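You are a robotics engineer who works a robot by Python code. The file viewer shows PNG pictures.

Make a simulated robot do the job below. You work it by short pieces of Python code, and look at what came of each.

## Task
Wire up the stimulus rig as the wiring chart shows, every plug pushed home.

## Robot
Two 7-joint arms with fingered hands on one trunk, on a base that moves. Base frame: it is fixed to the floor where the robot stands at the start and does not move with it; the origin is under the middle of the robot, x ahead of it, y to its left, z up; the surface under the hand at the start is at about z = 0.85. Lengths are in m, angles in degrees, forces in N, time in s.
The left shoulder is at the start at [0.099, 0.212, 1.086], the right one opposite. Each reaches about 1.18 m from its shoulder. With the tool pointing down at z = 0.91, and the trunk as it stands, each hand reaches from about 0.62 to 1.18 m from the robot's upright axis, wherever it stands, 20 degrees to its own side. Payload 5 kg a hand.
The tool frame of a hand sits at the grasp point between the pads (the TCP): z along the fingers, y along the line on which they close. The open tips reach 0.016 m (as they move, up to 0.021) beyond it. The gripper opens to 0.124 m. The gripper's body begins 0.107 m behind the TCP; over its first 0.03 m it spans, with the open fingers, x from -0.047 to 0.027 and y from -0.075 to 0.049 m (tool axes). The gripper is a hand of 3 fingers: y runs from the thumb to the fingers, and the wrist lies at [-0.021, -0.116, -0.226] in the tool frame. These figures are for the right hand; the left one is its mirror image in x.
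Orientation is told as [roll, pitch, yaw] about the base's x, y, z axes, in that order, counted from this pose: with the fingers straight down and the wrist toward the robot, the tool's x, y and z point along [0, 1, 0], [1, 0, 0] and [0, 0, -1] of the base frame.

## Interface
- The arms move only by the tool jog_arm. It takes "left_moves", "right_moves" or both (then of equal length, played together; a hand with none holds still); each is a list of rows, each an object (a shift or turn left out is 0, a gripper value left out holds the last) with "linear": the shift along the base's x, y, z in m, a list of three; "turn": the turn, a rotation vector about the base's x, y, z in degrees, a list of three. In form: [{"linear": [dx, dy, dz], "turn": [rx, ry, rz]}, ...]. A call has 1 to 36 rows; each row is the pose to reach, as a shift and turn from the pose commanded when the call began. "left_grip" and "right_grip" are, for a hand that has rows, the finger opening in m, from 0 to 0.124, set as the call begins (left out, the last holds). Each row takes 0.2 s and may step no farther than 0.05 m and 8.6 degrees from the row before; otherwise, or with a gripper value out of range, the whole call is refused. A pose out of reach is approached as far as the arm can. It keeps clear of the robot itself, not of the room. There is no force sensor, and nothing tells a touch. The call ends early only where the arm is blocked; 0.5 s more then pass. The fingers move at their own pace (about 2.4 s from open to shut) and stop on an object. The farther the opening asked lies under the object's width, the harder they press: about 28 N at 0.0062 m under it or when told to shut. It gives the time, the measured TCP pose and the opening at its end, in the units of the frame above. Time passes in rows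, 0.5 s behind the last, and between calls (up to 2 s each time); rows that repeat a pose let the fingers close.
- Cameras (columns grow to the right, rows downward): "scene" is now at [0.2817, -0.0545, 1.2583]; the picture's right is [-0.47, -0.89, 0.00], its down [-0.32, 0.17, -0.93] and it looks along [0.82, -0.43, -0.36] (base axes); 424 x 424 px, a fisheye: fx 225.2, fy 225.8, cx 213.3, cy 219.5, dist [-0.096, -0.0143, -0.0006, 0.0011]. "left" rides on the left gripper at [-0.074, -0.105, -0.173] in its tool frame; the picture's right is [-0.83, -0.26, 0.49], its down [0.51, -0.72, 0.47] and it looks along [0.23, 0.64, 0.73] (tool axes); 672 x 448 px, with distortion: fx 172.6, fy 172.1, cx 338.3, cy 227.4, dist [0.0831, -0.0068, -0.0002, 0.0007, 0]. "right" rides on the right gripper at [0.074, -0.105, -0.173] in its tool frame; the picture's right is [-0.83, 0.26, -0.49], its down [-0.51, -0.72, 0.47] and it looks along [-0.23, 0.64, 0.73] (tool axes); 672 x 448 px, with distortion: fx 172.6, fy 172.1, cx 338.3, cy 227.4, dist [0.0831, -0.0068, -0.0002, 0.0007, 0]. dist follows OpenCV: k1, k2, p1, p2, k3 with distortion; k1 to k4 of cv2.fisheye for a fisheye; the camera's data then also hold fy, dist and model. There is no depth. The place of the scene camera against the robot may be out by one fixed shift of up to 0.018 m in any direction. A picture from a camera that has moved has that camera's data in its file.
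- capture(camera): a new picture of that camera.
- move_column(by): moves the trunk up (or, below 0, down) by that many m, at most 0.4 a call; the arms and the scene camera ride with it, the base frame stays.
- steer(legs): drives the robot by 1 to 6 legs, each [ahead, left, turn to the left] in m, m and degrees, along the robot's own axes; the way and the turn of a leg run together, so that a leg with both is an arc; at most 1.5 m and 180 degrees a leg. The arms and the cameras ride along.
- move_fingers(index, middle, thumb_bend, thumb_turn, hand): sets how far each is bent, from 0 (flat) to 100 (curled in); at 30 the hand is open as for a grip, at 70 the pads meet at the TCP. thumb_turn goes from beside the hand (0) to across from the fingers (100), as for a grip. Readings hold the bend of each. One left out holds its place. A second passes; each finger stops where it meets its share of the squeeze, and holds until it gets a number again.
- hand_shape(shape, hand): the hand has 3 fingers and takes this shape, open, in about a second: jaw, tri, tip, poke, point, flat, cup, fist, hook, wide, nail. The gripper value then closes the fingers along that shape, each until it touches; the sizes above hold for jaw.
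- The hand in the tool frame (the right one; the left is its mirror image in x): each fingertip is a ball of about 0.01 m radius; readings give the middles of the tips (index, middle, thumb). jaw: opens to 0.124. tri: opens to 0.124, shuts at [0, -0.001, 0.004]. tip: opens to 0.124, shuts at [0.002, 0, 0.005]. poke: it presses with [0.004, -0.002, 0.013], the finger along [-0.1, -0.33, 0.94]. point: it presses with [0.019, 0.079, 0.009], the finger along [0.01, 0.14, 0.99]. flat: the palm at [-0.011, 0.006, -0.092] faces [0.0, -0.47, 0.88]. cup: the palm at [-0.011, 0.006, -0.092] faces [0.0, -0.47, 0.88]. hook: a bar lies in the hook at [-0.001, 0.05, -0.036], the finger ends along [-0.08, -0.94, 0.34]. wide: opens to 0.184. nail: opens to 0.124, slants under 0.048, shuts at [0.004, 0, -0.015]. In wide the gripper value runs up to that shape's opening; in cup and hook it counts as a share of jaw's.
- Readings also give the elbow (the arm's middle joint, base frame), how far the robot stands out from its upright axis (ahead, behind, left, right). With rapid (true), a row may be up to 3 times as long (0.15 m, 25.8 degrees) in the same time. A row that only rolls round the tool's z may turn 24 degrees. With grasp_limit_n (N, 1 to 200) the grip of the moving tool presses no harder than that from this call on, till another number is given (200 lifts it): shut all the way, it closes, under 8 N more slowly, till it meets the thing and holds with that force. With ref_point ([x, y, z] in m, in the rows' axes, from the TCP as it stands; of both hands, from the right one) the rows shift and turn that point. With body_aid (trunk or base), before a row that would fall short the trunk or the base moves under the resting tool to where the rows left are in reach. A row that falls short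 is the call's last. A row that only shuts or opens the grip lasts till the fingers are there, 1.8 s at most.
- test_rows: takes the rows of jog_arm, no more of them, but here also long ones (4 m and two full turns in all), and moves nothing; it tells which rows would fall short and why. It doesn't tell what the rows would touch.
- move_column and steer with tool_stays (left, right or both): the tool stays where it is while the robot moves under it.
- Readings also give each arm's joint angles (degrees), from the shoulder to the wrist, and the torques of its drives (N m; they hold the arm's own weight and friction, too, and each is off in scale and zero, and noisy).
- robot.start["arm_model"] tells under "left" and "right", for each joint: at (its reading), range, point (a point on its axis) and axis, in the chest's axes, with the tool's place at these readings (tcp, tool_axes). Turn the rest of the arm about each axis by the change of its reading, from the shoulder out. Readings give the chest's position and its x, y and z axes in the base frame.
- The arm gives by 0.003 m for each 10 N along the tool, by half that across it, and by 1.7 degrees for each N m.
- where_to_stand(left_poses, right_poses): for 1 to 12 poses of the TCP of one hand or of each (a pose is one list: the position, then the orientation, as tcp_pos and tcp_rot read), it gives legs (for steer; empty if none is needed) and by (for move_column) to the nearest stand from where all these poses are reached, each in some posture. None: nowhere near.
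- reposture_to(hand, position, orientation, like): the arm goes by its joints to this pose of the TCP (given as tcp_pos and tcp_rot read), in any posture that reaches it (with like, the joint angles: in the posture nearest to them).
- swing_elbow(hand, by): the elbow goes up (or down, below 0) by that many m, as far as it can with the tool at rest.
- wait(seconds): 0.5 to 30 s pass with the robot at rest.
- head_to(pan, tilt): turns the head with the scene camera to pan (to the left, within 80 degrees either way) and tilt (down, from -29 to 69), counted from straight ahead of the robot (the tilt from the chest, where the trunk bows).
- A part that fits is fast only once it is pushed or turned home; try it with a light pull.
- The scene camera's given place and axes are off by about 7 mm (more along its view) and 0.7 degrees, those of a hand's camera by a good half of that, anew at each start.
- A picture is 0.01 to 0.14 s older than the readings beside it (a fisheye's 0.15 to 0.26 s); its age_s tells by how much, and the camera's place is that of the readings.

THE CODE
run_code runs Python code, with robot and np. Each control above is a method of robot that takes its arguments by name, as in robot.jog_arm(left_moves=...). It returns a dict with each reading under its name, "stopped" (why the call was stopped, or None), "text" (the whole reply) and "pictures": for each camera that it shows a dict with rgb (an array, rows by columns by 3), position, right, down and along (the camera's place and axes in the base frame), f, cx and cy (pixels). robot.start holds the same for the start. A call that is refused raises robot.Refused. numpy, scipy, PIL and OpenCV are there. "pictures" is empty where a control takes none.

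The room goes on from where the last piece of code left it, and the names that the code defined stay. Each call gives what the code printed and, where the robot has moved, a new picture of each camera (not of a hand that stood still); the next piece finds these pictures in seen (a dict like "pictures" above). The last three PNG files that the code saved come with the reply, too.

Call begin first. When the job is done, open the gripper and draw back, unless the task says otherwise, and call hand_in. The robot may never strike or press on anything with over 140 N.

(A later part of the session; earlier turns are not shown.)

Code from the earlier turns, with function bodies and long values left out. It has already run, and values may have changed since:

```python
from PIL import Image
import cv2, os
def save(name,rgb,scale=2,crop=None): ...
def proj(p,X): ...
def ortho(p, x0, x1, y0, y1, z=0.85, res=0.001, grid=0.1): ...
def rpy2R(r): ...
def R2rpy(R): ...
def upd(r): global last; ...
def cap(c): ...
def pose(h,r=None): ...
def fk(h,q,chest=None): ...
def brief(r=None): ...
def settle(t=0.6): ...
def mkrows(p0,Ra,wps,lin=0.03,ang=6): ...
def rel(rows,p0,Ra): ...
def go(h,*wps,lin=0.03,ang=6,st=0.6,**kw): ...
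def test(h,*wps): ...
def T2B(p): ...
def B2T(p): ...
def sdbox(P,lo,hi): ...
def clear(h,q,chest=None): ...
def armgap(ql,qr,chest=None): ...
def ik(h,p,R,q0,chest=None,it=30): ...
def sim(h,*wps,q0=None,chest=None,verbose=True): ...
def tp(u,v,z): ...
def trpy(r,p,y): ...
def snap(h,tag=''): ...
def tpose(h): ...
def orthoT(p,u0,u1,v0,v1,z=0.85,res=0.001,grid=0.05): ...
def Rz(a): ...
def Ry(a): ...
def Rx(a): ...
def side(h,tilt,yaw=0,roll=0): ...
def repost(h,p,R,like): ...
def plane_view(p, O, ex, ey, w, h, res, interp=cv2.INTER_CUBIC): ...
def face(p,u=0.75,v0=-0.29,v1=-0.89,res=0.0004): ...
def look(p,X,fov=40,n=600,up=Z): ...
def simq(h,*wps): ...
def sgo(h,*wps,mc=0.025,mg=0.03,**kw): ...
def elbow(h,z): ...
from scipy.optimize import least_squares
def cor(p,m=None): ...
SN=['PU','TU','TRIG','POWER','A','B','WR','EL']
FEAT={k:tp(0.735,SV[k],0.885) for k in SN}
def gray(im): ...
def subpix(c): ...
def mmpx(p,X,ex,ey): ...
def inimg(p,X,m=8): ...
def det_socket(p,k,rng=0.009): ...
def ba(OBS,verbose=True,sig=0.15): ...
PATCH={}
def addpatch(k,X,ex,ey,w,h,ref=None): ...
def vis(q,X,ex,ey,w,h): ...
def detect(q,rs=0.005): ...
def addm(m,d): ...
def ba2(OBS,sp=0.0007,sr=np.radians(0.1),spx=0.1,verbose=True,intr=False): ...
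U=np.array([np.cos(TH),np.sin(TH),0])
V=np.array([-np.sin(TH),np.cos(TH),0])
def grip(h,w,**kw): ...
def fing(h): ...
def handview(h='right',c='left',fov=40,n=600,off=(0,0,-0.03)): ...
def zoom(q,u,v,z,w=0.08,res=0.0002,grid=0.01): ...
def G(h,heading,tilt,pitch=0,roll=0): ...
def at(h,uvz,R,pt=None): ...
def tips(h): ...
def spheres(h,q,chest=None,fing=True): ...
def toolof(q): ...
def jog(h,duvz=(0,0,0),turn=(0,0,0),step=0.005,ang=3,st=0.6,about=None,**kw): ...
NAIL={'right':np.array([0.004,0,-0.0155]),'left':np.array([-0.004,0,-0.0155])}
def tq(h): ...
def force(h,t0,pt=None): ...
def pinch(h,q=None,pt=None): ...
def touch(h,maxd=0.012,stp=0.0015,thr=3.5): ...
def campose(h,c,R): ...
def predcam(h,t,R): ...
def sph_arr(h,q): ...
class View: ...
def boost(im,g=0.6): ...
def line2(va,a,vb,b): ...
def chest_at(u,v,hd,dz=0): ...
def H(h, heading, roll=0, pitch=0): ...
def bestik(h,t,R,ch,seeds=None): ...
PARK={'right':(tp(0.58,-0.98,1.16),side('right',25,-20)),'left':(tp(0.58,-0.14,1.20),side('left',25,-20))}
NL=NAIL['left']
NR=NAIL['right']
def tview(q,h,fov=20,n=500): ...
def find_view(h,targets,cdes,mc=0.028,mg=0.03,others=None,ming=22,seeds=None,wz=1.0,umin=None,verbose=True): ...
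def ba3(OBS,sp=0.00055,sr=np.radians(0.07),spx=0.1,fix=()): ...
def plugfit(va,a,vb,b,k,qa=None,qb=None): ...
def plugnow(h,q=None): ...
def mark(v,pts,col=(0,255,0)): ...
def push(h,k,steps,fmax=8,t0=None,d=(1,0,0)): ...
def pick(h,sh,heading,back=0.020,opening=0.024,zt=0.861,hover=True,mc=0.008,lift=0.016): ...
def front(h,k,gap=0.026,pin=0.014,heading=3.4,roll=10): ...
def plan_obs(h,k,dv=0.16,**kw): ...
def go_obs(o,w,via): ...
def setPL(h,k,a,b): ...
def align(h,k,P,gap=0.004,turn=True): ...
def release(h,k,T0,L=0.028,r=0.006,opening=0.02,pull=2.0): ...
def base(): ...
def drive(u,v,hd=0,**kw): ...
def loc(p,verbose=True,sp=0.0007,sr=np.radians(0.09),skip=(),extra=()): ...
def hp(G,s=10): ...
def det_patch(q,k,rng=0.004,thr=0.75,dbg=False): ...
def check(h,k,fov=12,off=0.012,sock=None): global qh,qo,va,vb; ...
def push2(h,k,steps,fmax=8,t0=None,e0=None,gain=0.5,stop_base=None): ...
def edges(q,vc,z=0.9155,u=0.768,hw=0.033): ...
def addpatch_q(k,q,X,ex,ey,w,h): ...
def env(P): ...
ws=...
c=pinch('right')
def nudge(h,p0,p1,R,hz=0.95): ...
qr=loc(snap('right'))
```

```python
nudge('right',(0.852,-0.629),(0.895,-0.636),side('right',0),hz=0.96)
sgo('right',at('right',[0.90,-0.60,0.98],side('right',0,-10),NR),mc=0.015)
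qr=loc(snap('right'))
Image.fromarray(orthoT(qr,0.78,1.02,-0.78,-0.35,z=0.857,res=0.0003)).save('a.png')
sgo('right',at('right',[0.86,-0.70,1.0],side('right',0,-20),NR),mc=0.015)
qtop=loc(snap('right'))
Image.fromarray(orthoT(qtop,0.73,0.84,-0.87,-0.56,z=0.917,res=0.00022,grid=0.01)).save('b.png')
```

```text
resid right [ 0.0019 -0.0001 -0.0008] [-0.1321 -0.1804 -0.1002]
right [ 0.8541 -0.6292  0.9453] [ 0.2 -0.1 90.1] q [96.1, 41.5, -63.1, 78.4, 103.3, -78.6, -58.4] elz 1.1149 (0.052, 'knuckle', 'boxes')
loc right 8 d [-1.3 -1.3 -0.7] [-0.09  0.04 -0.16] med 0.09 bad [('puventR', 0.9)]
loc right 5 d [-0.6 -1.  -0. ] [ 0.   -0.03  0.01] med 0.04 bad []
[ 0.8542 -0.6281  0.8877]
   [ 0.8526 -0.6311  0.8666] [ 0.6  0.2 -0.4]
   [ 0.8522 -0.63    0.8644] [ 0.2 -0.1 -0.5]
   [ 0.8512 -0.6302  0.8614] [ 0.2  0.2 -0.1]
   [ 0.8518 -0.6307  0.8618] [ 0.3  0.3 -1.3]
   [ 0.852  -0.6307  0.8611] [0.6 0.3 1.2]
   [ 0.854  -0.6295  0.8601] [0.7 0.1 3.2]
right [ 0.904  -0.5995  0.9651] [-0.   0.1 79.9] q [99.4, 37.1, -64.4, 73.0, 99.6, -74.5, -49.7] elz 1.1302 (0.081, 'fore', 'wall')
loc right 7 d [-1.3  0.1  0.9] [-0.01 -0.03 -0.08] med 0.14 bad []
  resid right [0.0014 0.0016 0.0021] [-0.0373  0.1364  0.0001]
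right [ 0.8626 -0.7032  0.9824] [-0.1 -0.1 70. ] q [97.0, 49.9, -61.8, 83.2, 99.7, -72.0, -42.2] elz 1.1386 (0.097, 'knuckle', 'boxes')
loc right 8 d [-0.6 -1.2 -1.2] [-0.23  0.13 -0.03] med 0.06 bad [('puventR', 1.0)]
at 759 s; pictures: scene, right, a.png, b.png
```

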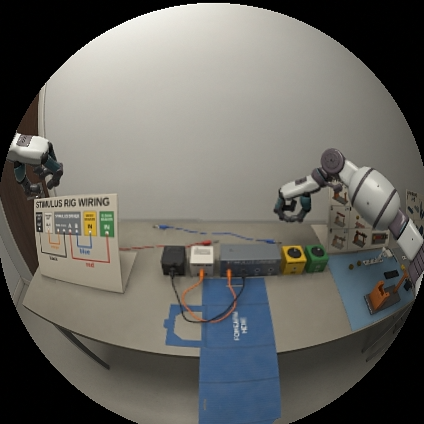

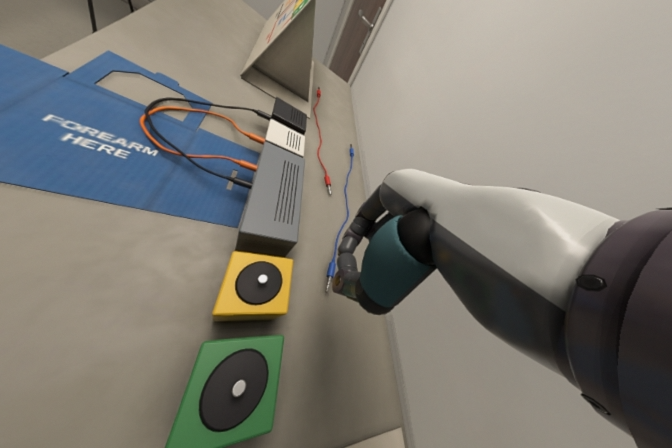

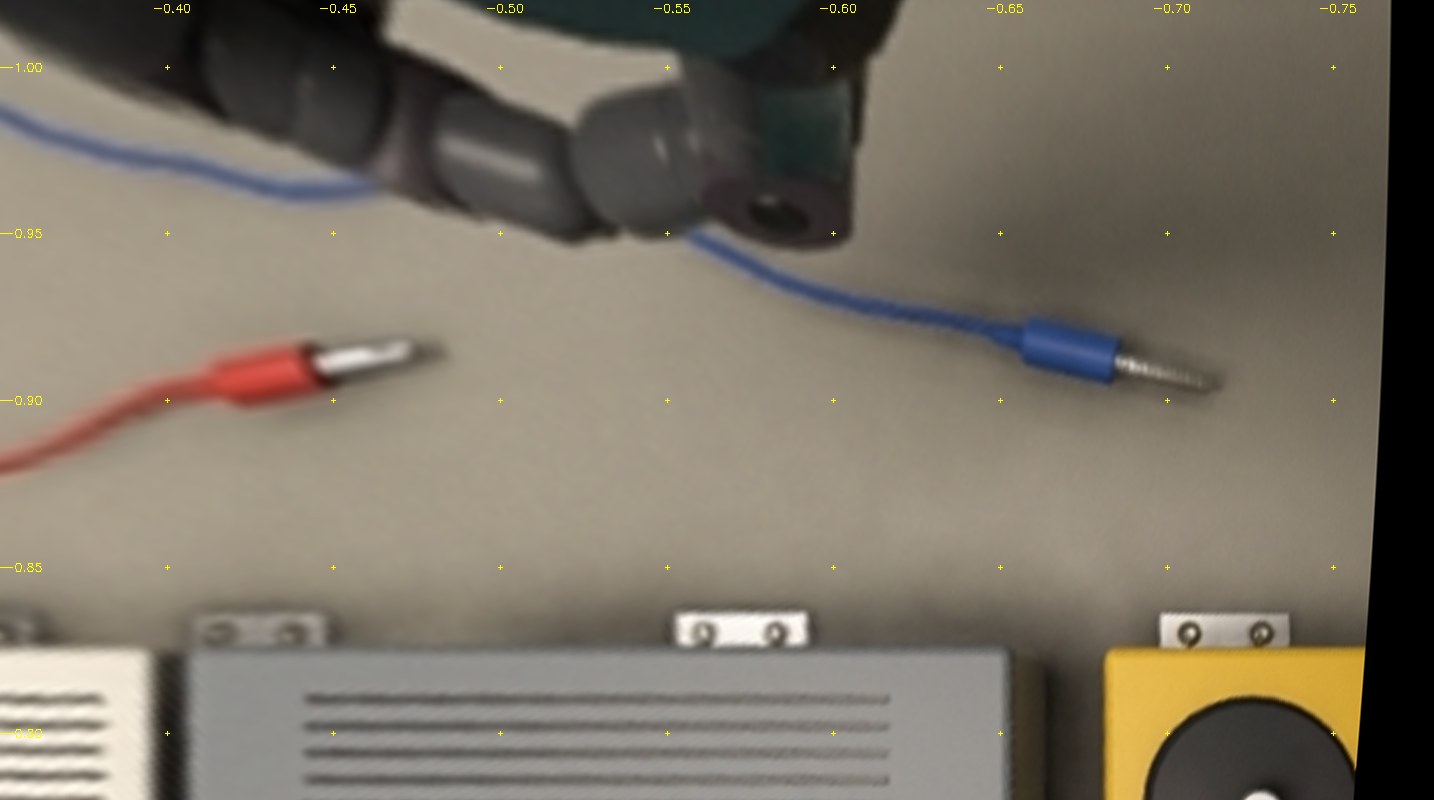

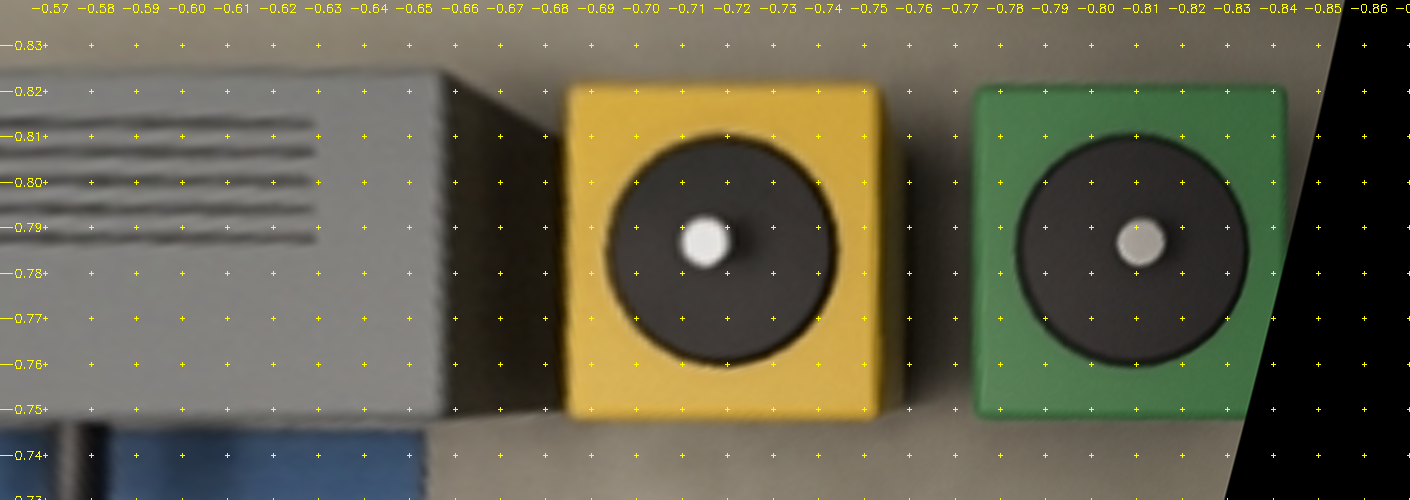

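```python
FEAT['dWR']=tp(0.785,B2T(FEAT['WR'])[1],0.9165); FEAT['dEL']=tp(0.785,B2T(FEAT['EL'])[1],0.9165)
def det_disc(q,k,dbg=False):
    X=FEAT[k]; d=q['position']-X
    if d[2]/np.linalg.norm(d)<0.65 or np.linalg.norm(d)>0.3: return None
    an=np.radians(np.arange(0,360,4)); rs=np.arange(0.0215,0.0295,0.0002)
    P=X+rs[None,:,None]*(np.cos(an)[:,None,None]*U+np.sin(an)[:,None,None]*V)
    uv=proj(q,P.reshape(-1,3)).reshape(len(an),len(rs),2).astype(np.float32)
    ok=((uv>2).all((1,2)))&((uv[...,0]<669).all(1))&((uv[...,1]<445).all(1))
    im=cv2.remap(q['rgb'],uv[...,0],uv[...,1],cv2.INTER_CUBIC).astype(np.float32)
    C=im[...,1]-im[...,2]; Y=im.mean(2); pts=[]
    for i in np.where(ok)[0]:
        if C[i,-4:].mean()<12 or C[i,:4].mean()>0.5*C[i,-4:].mean(): continue
        g=np.gradient(cv2.GaussianBlur(Y[i][None],(0,0),1.5)[0]); j=np.argmax(g)
        if 0<j<len(rs)-1:
            r=rs[j]+0.0002*0.5*(g[j-1]-g[j+1])/(g[j-1]-2*g[j]+g[j+1]); pts.append((an[i],r))
    if len(pts)<50: return None
    a,r=np.array(pts).T
    so=least_squares(lambda x:(x[0]*np.cos(a)+x[1]*np.sin(a)+x[2]-r)*1000,[0,0,0.0255],loss='cauchy',f_scale=0.15,x_scale=0.001)
    if dbg: print(k,len(pts),so.x*1000,np.median(np.abs(so.fun)))
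    if abs(so.x[2]-0.0255)>0.001 or np.median(np.abs(so.fun))>0.25: return None
    return proj(q,X+so.x[0]*U+so.x[1]*V)[0],0,1
def detect(q,rs=0.005):
    out=[]
    for k in SN:
        if k in DONE: continue
        o=det_socket(q,k,rs)
        if o: out.append((k,o[0]))
    for k in PATCH:
        o=det_patch(q,k)
        if o: out.append((k,o[0]))
    for k in('dWR','dEL'):
        o=det_disc(q,k)
        if o: out.append((k,o[0]))
    return out
DONE={'PU','TU','TRIG','POWER'}
for k in('puventL','puventR'): del PATCH[k]
qtop=loc(qtop['raw'],skip=('dWR','dEL'))
for k in('dWR','dEL'): det_disc(qtop,k,True)
sgo('right',(tp(0.72,-0.78,1.12),side('right',20,-15)),(tp(0.62,-0.80,1.24),side('right',25,-20))); grip('right',0.026,grasp_limit_n=5)
drive(0.02,-0.72)
ws=[at('left',[0.80,-0.44,1.08],H('left',-110),NL),at('left',[0.908,-0.428,0.96],H('left',-80),NL),at('left',[0.908,-0.428,0.861],H('left',-80),NL)]
sim('left',*ws); test('left',*ws)
```

```text
loc right 7 d [-0.5 -1.3 -1. ] [-0.24  0.1  -0.03] med 0.04 bad []
dWR 90 [ 0.0682  0.035  25.6658] 0.06998841734151377
dEL 90 [ 0.0806  0.0083 25.8571] 0.04267060821611969
  resid right [ 0.0008 -0.0012 -0.0018] [0.3225 0.1612 0.0995]
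right [ 0.619  -0.7989  1.2418] [-25.3   0.2  69.9] q [105.2, 83.9, -45.7, 124.8, 104.9, -73.3, -33.3] elz 1.2487 (0.317, 'upper', 'sheet')
base [ 0.021 -0.727  0.8  ] (array([ 0.5787, -0.3588,  1.2385]), array([ 25.,   0., -65.])) (array([ 0.5882, -1.0697,  1.2418]), array([-25.3,   0.2,  70. ]))
 sim err 0.0000 clear (0.168, 'knuckle', 'boxes') gap (0.273, 'upper', 'upper') q [ 85.  50. -38. 103.  63. -83.  17.] elbow [ 0.34 -0.22  1.09]
 sim err 0.0000 clear (0.073, 'knuckle', 'boxes') gap (0.273, 'upper', 'upper') q [ 83.  40. -45.  89.  38. -81.  41.] elbow [ 0.37 -0.29  1.04]
 sim err 0.0000 clear (0.009, 'knuckle', 'boxes') gap (0.273, 'upper', 'upper') q [ 77.  39. -46.  85.  34. -73.  42.] elbow [ 0.35 -0.29  1.  ]
every row is in reach
left fingertips at the last pose, as now bent (base frame): [[0.844, -0.576, 0.86], [0.818, -0.559, 0.903], [0.802, -0.574, 0.862]]
at 769 s; pictures: scene, right, left
```

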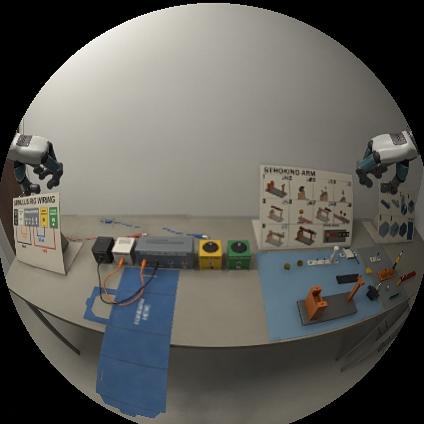

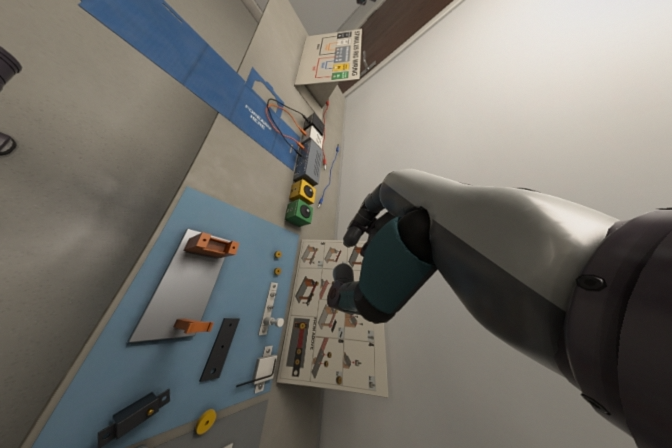

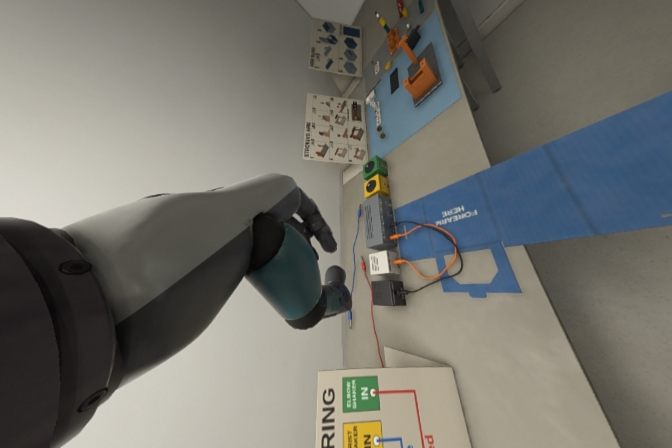

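```python
elbow('right',1.17)
grip('left',0.026,grasp_limit_n=5)
sgo('left',ws[0]); elbow('left',1.17); sgo('left',ws[1],at('left',[0.908,-0.42,0.91],H('left',-80),NL),mc=0.008,lin=0.02)
ql=loc(snap('left')); print(pinch('left',ql))
Image.fromarray(zoom(ql,0.91,-0.44,0.8575,w=0.09,res=0.00012)).save('a.png')
```

```text
resid left [ 0.0008 -0.0015  0.0018] [-0.0868  0.0497  0.2   ]
left [ 0.8003 -0.4349  1.0627] [  0.1   0.  -20.2] q [84.6, 49.6, -37.4, 103.5, 62.3, -83.8, 16.5] elz 1.0825 (0.167, 'knuckle', 'boxes')
  resid left [-0.0035 -0.0003  0.    ] [-0.1016  0.2995 -0.0003]
left [ 0.9107 -0.4152  0.8945] [ 0.1 -0.3 10. ] q [91.9, 45.8, -65.4, 86.7, 44.5, -69.1, 49.9] elz 1.0959 (0.031, 'knuckle', 'boxes')
loc: none
[ 0.909  -0.4188  0.9095]
at 781 s; pictures: scene, left, a.png
```

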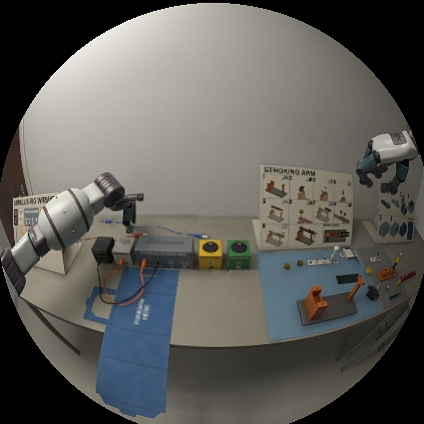

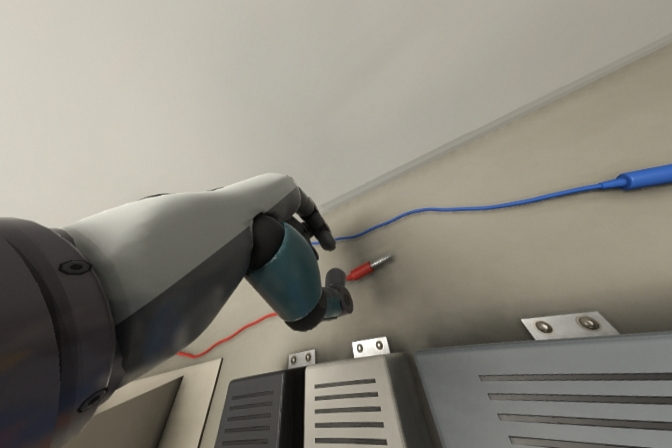

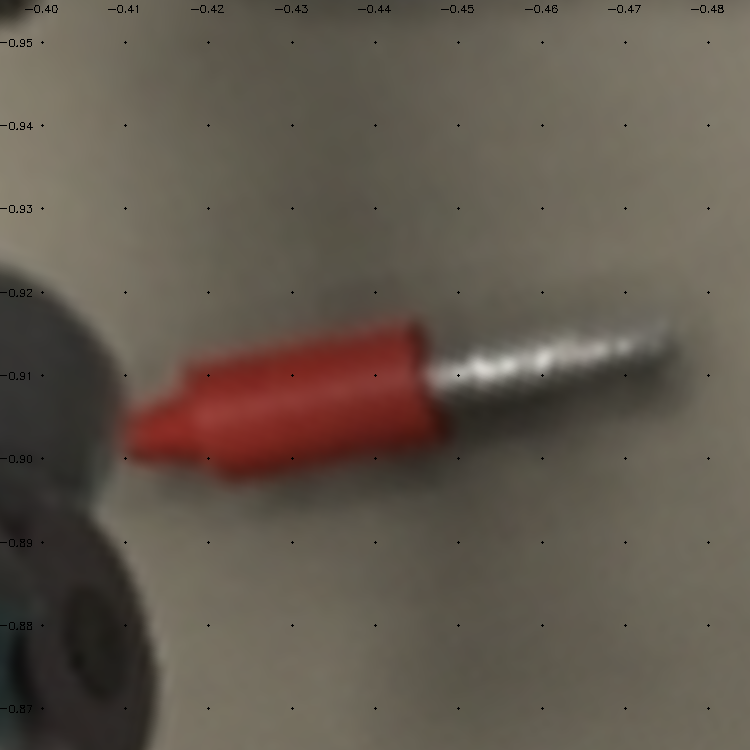

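```python
pick('left',(0.9097,-0.4465),-80,back=0.0195,opening=0.025,hover=False)
```

```text
loc: none
loc: none
   [ 0.9088 -0.4266  0.8637] [-1.7 -0.2  0.7]
   [ 0.9081 -0.4269  0.8628] [-0.3  0.1 -0.8]
   [ 0.9086 -0.4269  0.8611] [-0.   0.1  3.2]
   [ 0.9078 -0.4272  0.8598] [0.  0.9 4.3]
loc: none
down True [ 0.9084 -0.4265  0.8607] want [ 0.9063 -0.4273]
left nail 0.0101 [74.0, 99.0, 50.0, 100.0] [[-0.0071, 0.0126, -0.0162], [0.0118, -0.0044, -0.0687], [-0.0018, -0.0174, -0.0169]]
left nail 0.0099 [74.0, 99.0, 50.0, 100.0] [[-0.0062, 0.0135, -0.0152], [0.0118, -0.0044, -0.0687], [-0.0018, -0.0174, -0.0169]]
left nail 0.0067 [74.0, 100.0, 50.0, 100.0] [[-0.0057, 0.0122, -0.0132], [0.0122, -0.0027, -0.0708], [-0.0024, -0.0163, -0.0161]]
at 795 s; pictures: scene, left, a.png
```

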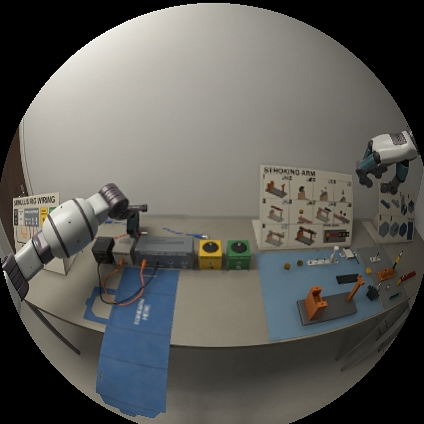

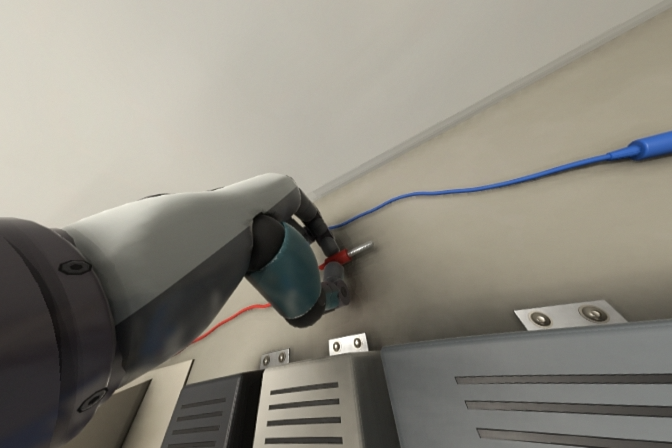

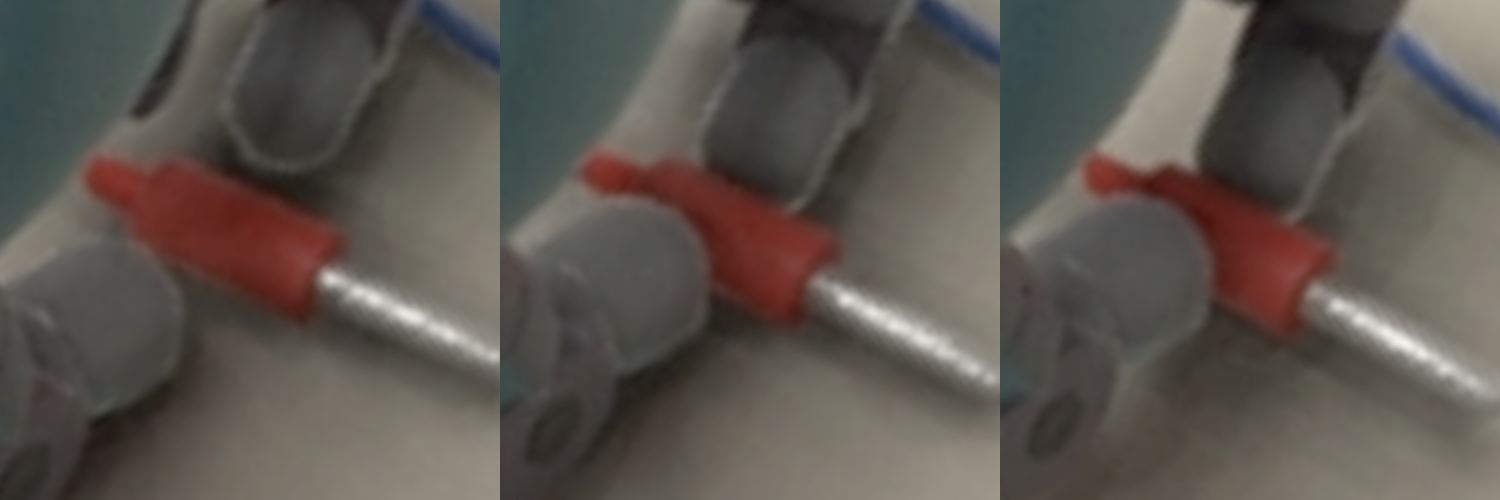

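```python
import inspect
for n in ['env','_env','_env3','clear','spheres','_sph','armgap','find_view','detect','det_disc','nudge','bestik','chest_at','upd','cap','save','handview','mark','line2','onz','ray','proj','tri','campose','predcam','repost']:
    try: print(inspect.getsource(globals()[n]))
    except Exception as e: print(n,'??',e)
print(PARK); print(NAIL); print({k:np.round(B2T(v),4) if np.ndim(v)==1 else v for k,v in FEAT.items()})
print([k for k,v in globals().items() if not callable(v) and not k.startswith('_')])
```

```text
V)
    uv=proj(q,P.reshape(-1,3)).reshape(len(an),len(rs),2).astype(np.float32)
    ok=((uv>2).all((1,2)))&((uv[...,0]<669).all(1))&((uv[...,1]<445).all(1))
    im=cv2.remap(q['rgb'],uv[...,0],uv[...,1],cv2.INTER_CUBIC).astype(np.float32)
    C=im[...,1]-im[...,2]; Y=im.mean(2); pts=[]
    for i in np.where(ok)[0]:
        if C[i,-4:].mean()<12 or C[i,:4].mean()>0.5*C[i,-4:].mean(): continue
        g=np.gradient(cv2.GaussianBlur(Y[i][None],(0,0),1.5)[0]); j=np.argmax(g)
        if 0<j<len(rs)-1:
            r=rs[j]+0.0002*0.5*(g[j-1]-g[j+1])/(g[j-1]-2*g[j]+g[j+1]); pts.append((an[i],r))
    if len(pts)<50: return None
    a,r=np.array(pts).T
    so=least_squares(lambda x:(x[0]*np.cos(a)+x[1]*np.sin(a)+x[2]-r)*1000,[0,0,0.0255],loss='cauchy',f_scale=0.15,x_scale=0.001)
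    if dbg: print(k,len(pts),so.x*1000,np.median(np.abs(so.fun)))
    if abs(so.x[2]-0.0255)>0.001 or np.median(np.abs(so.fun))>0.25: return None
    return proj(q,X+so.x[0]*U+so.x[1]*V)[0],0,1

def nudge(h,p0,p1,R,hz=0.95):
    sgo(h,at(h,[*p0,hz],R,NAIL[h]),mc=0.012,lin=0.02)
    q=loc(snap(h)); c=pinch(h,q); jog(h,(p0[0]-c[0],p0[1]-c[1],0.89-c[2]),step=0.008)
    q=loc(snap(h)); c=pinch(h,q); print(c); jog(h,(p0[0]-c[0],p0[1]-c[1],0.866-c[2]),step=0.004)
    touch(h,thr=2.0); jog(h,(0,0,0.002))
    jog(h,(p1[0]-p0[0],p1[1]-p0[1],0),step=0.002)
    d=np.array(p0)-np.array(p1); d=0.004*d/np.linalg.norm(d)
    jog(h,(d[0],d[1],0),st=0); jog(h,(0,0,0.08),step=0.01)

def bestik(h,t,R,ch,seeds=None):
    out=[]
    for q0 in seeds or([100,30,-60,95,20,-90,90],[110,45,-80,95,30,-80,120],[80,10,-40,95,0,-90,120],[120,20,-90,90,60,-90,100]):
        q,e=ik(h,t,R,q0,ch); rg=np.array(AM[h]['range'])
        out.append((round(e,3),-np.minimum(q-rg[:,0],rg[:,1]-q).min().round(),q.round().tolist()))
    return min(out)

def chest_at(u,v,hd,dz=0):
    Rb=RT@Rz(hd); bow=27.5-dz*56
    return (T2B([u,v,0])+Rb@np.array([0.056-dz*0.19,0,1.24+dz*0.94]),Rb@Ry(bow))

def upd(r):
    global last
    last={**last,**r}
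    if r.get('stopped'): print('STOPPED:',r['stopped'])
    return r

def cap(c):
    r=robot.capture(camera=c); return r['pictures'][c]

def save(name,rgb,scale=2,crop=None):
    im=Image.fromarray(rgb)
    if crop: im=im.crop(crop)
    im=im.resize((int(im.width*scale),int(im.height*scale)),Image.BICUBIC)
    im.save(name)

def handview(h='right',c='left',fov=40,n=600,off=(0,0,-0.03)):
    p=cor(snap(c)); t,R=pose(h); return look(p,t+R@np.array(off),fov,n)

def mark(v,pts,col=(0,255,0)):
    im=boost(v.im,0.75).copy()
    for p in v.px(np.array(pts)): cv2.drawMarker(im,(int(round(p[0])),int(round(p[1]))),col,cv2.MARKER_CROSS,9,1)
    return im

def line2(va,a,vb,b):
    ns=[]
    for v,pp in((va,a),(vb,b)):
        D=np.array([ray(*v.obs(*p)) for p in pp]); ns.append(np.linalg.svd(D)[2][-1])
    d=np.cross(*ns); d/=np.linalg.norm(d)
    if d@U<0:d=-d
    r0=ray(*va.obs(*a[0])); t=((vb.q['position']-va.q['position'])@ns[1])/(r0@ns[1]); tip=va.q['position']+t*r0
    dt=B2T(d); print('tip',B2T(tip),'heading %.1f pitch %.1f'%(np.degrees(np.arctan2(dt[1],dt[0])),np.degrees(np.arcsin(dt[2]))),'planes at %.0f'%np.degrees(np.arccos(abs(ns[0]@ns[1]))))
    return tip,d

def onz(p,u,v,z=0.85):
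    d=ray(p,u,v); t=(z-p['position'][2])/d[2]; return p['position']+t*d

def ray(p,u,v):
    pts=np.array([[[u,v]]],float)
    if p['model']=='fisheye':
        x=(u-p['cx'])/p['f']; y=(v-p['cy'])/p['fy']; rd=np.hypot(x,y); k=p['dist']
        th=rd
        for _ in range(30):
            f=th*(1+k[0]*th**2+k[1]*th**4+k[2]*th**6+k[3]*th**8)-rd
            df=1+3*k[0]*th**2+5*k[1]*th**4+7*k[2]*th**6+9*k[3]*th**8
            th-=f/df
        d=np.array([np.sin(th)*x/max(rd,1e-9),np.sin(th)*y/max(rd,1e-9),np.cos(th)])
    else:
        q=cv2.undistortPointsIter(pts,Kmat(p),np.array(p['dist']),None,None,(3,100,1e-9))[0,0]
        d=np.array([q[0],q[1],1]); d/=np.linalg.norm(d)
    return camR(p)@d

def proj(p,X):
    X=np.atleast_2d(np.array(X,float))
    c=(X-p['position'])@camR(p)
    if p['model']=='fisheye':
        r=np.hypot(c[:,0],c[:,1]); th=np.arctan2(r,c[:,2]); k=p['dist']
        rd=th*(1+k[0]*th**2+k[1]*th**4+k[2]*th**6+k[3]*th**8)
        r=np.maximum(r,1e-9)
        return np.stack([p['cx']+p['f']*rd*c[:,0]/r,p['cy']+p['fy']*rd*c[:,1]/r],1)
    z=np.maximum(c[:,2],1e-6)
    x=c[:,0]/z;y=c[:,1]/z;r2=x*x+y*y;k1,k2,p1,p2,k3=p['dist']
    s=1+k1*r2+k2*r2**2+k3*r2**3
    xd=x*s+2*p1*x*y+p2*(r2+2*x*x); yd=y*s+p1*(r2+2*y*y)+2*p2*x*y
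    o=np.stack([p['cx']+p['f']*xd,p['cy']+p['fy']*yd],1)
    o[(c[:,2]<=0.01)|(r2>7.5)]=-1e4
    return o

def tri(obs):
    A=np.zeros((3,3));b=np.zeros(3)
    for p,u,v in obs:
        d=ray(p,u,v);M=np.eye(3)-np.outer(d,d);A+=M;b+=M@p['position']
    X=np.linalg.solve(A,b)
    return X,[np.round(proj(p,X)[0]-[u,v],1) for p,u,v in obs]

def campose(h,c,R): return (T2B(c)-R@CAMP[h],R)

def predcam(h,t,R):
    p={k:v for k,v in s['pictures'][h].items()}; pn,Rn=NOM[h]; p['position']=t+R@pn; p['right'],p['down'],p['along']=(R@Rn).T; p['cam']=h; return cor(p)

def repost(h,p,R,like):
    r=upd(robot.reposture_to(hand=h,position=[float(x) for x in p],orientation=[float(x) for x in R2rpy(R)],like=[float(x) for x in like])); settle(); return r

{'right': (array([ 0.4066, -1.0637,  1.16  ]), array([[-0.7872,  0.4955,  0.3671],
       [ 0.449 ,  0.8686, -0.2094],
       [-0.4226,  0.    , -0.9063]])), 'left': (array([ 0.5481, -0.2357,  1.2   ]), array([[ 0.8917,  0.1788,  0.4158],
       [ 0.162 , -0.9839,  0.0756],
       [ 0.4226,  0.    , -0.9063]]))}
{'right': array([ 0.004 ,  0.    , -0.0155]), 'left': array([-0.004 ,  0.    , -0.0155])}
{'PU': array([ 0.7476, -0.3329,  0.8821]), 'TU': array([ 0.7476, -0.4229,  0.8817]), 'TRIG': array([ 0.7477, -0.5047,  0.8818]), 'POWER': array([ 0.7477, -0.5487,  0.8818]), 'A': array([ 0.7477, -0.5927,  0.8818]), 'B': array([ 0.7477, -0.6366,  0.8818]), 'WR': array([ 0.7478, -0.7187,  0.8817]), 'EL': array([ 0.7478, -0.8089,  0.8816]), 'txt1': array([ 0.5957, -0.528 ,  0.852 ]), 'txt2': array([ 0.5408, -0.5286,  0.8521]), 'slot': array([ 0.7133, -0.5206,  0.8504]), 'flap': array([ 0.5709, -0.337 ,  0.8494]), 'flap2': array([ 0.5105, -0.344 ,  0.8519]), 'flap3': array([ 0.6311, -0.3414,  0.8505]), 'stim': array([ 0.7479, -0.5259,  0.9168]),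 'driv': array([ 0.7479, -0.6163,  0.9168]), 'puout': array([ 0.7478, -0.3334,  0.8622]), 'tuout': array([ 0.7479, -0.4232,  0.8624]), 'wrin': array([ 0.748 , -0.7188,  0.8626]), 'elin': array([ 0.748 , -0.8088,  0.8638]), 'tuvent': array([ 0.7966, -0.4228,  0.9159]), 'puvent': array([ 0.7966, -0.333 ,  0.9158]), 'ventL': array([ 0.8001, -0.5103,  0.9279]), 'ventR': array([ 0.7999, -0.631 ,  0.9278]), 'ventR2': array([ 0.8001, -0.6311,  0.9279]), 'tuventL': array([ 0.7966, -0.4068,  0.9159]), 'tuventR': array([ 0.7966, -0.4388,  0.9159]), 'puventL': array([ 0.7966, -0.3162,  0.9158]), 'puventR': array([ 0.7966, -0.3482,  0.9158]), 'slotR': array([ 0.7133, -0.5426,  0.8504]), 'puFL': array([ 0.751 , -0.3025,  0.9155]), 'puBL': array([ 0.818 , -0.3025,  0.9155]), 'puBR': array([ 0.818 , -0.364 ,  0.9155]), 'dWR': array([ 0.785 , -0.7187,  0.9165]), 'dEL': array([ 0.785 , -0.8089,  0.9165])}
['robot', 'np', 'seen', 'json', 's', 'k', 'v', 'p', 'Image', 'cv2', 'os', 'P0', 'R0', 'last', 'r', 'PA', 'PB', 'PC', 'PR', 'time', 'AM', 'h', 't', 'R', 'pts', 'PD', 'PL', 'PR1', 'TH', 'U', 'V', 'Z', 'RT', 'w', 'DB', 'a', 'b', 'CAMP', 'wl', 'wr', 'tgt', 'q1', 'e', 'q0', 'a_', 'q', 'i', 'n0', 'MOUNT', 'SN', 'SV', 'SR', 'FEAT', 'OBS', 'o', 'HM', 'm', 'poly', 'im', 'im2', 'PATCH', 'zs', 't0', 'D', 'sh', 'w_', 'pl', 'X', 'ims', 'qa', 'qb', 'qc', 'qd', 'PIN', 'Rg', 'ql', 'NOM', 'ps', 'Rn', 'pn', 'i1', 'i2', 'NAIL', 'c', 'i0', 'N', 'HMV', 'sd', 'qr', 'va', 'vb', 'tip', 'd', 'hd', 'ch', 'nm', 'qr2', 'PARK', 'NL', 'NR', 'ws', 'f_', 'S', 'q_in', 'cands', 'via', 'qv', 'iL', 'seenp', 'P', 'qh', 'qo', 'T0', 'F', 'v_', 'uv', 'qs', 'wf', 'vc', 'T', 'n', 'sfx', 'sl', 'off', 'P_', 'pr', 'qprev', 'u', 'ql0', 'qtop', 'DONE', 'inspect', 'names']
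at 795 s; pictures: none, as the robot has not moved
```

```python
brief()
```

```text
t 795.1 base [-0.1021, -0.7201, -8.9] chest [-0.0495, -0.7251, 1.2467] bow 27.0 trunk [-0.431, 0.132] out [0.96, 0.26, 0.619, 0.763]
  left [0.8235, -0.5713, 0.8589] [0.1, -0.3, 0.3] w 0.0067 nail q [89.5, 44.9, -66.1, 86.0, 42.2, -67.0, 51.4] el [0.3737, -0.261, 1.082]
  right [0.4003, -1.154, 1.2428] [-25.4, 0.1, 60.3] w 0.0255 nail q [78.1, 74.7, -12.7, 124.8, 99.6, -84.1, -30.9] el [-0.0132, -1.4106, 1.1811]
at 795 s; pictures: none, as the robot has not moved
```

```python
ps=cap('scene'); save('a.png',ps['rgb'],2)
q=cor(snap('left')); save('b.png',q['rgb'],2)
```

```text
at 795 s; pictures: a.png, b.png
```

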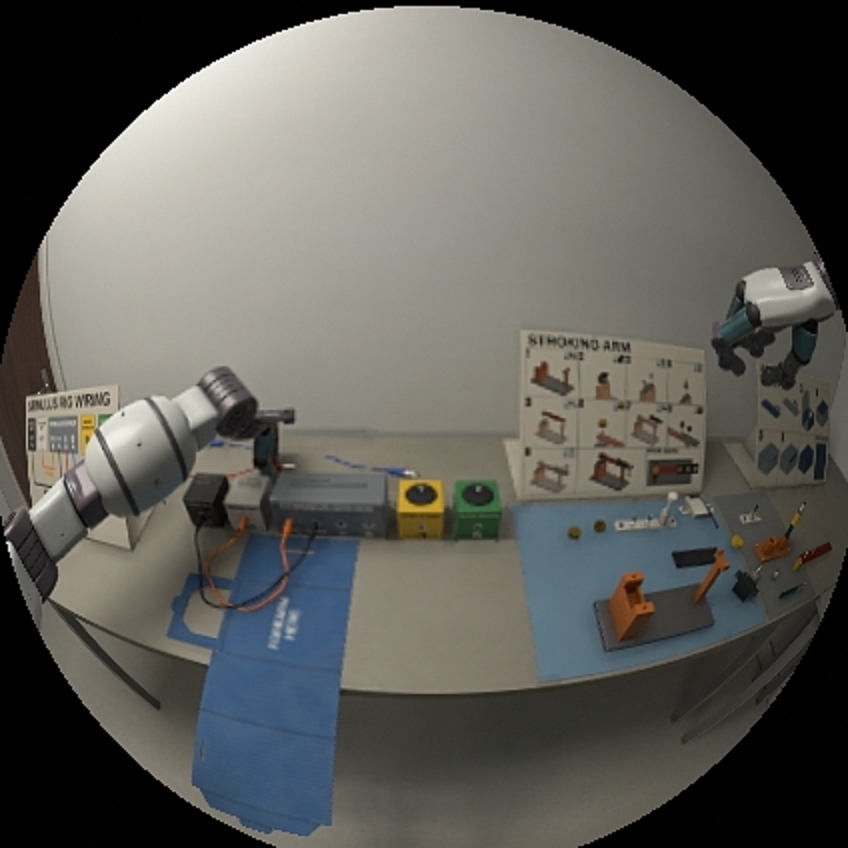

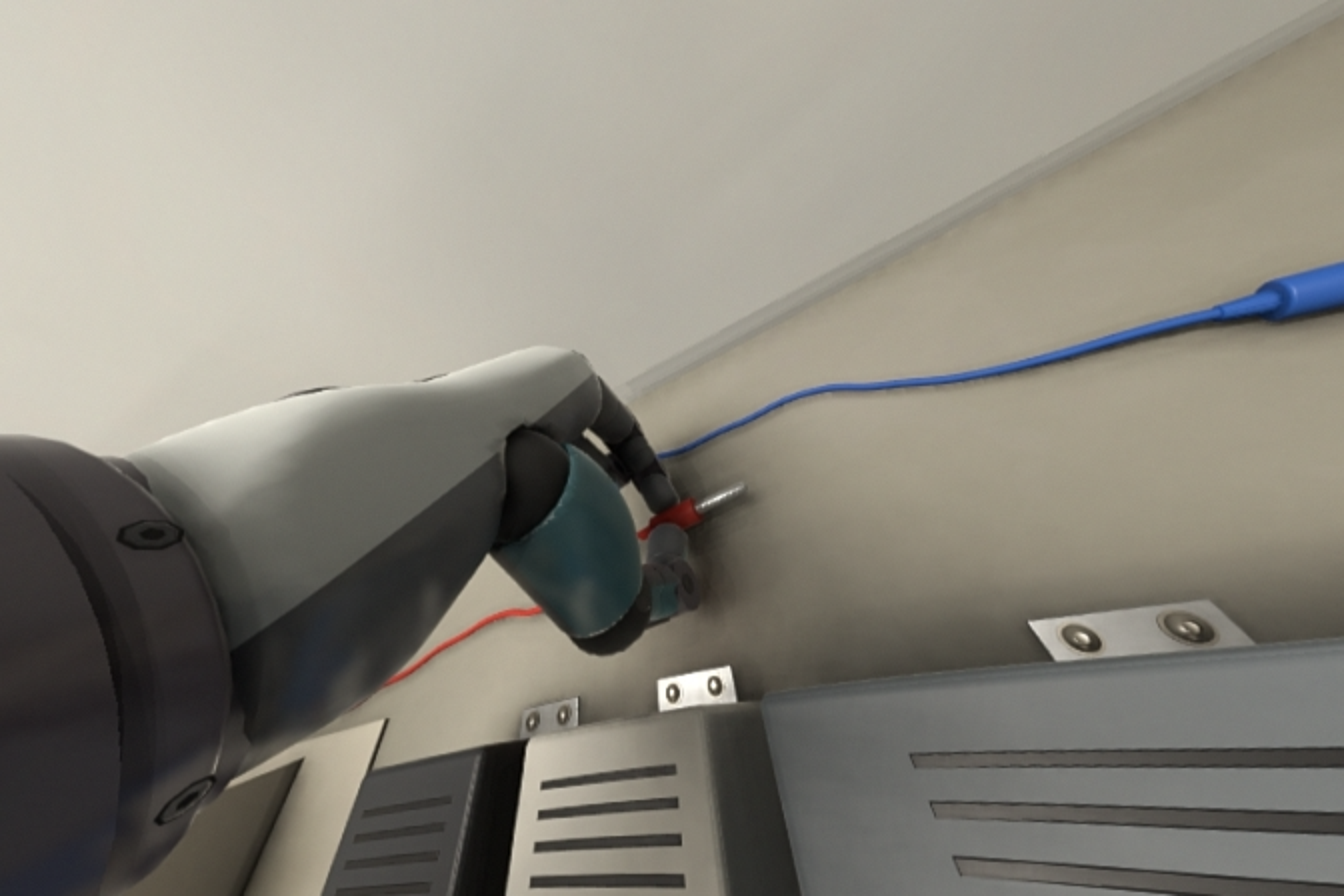

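```python
PL={'tip':np.array([-0.0545,-0.004,-0.009]),'base':np.array([-0.0245,-0.003,-0.009])}
w1=at('left',[0.905,-0.435,1.0],H('left',-80),NL)
w2=at('left',[0.90,-0.45,1.15],H('left',-80,-12),NL)
w3=at('left',[0.90,-0.46,1.30],H('left',-80,-22),NL)
w4=at('left',[0.89,-0.47,1.42],H('left',-80,-28),NL)
sim('left',w1,w2,w3,w4)
sgo('left',w1,w2,mc=-0.005,lin=0.012,ang=3)
fing('left')
q=cor(snap('left')); save('b.png',q['rgb'],2)
ps=cap('scene'); save('a.png',ps['rgb'],3,crop=(0,100,300,350))
```

```text
sim err 0.0000 clear (0.026, 'knuckle', 'boxes') gap (0.273, 'upper', 'upper') q [ 97.  46. -63.  90.  48. -77.  49.] elbow [ 0.39 -0.26  1.13]
 sim err 0.0000 clear (0.081, 'knuckle', 'wall') gap (0.273, 'upper', 'upper') q [105.  47. -60.  97.  44. -81.  52.] elbow [ 0.39 -0.25  1.18]
 sim err 0.0000 clear (0.091, 'knuckle', 'wall') gap (0.273, 'upper', 'upper') q [114.  45. -58.  98.  42. -84.  50.] elbow [ 0.41 -0.26  1.23]
 sim err 0.0000 clear (0.099, 'knuckle', 'wall') gap (0.273, 'upper', 'upper') q [122.  42. -56.  95.  42. -87.  47.] elbow [ 0.42 -0.28  1.29]
left [ 0.9023 -0.4441  1.1349] [ -0.2 -11.6  10.2] q [105.0, 47.0, -60.9, 97.1, 44.6, -81.0, 52.0] elz 1.1823 (0.089, 'knuckle', 'wall')
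left nail 0.0073 [75.0, 100.0, 50.0, 100.0] [[-0.0054, 0.0106, -0.015], [0.0122, -0.0027, -0.0708], [-0.0024, -0.0163, -0.0161]]
at 801 s; pictures: scene, left, b.png, a.png
```

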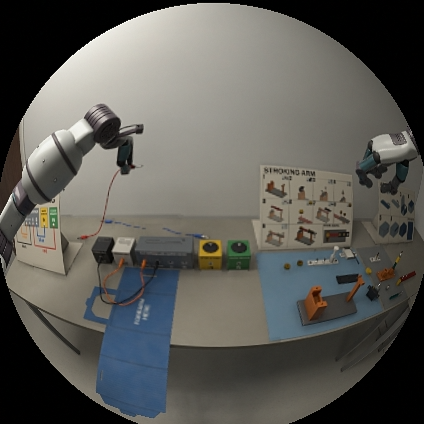

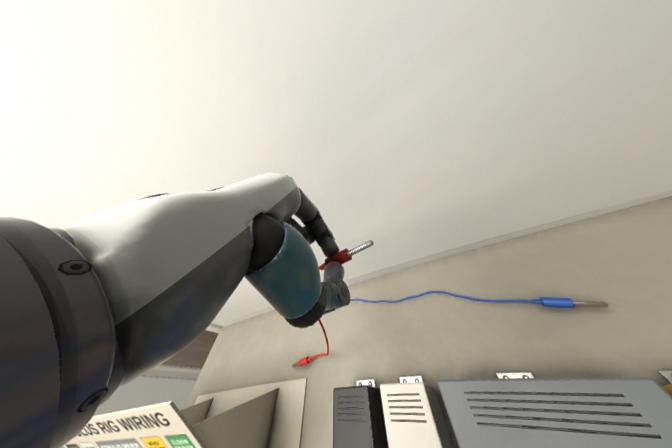

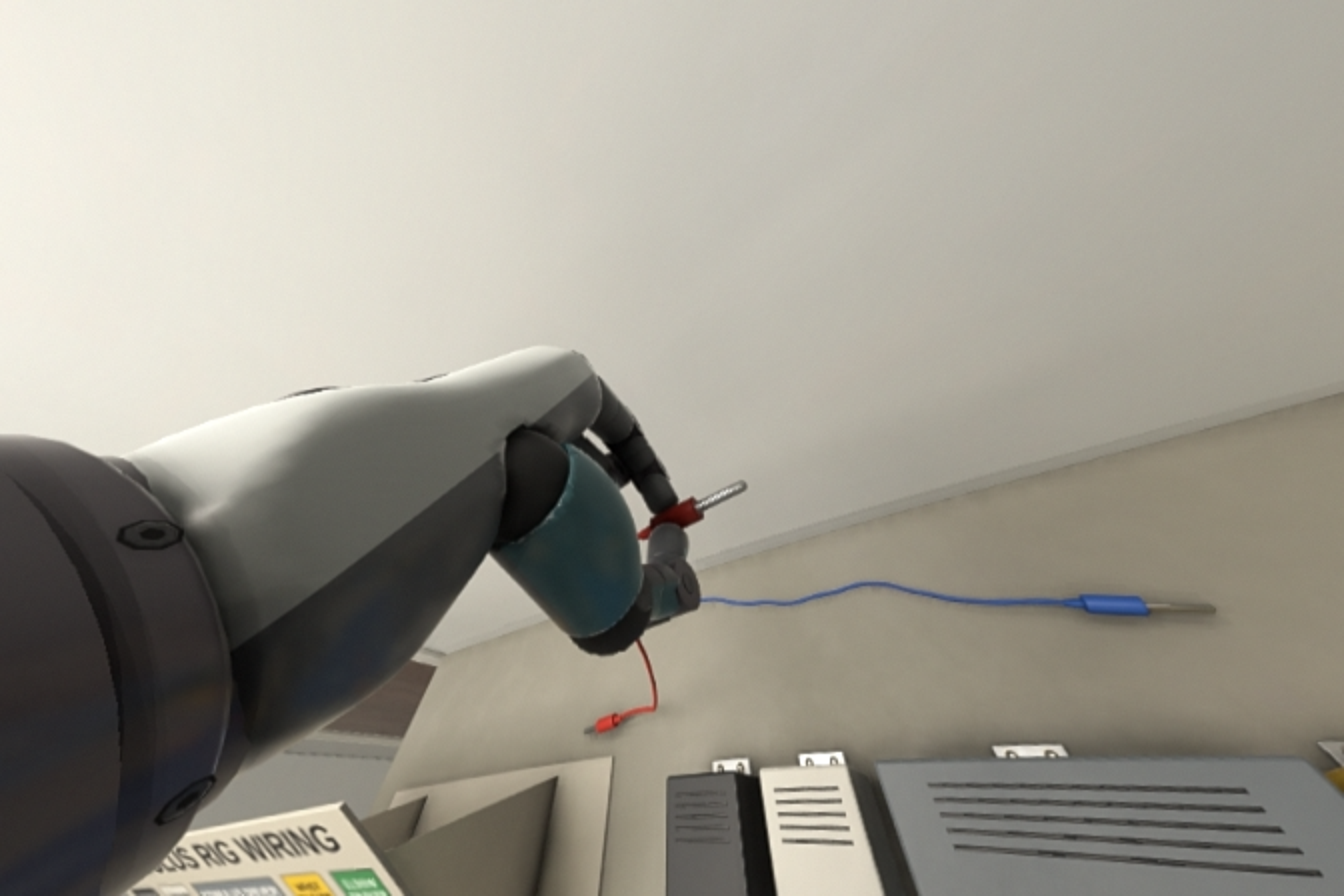

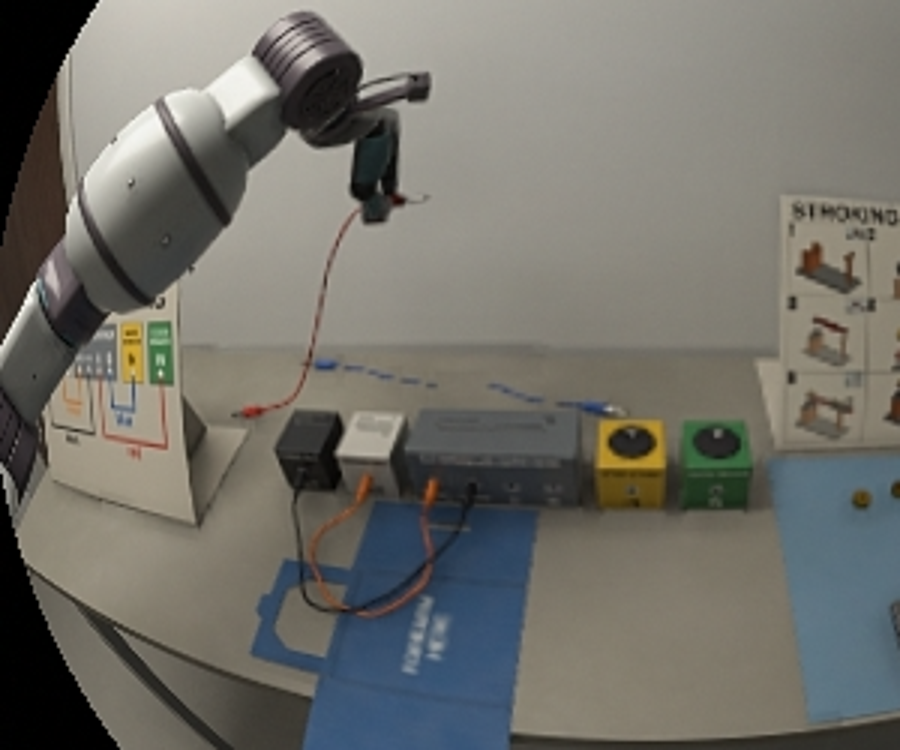

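```python
sgo('left',w3,w4,lin=0.012,ang=3); settle(1.5)
fing('left')
q=cor(snap('left')); save('b.png',q['rgb'],2)
ps=cap('scene'); save('a.png',ps['rgb'],3,crop=(0,30,300,330))
```

```text
left [ 0.8954 -0.4647  1.4059] [ -0.  -27.9  10.1] q [121.9, 41.9, -56.3, 94.6, 42.0, -87.0, 47.4] elz 1.2873 (0.111, 'knuckle', 'wall')
left nail 0.0073 [75.0, 100.0, 50.0, 100.0] [[-0.0054, 0.0106, -0.015], [0.0122, -0.0027, -0.0708], [-0.0024, -0.0163, -0.0161]]
at 808 s; pictures: scene, left, b.png, a.png
```

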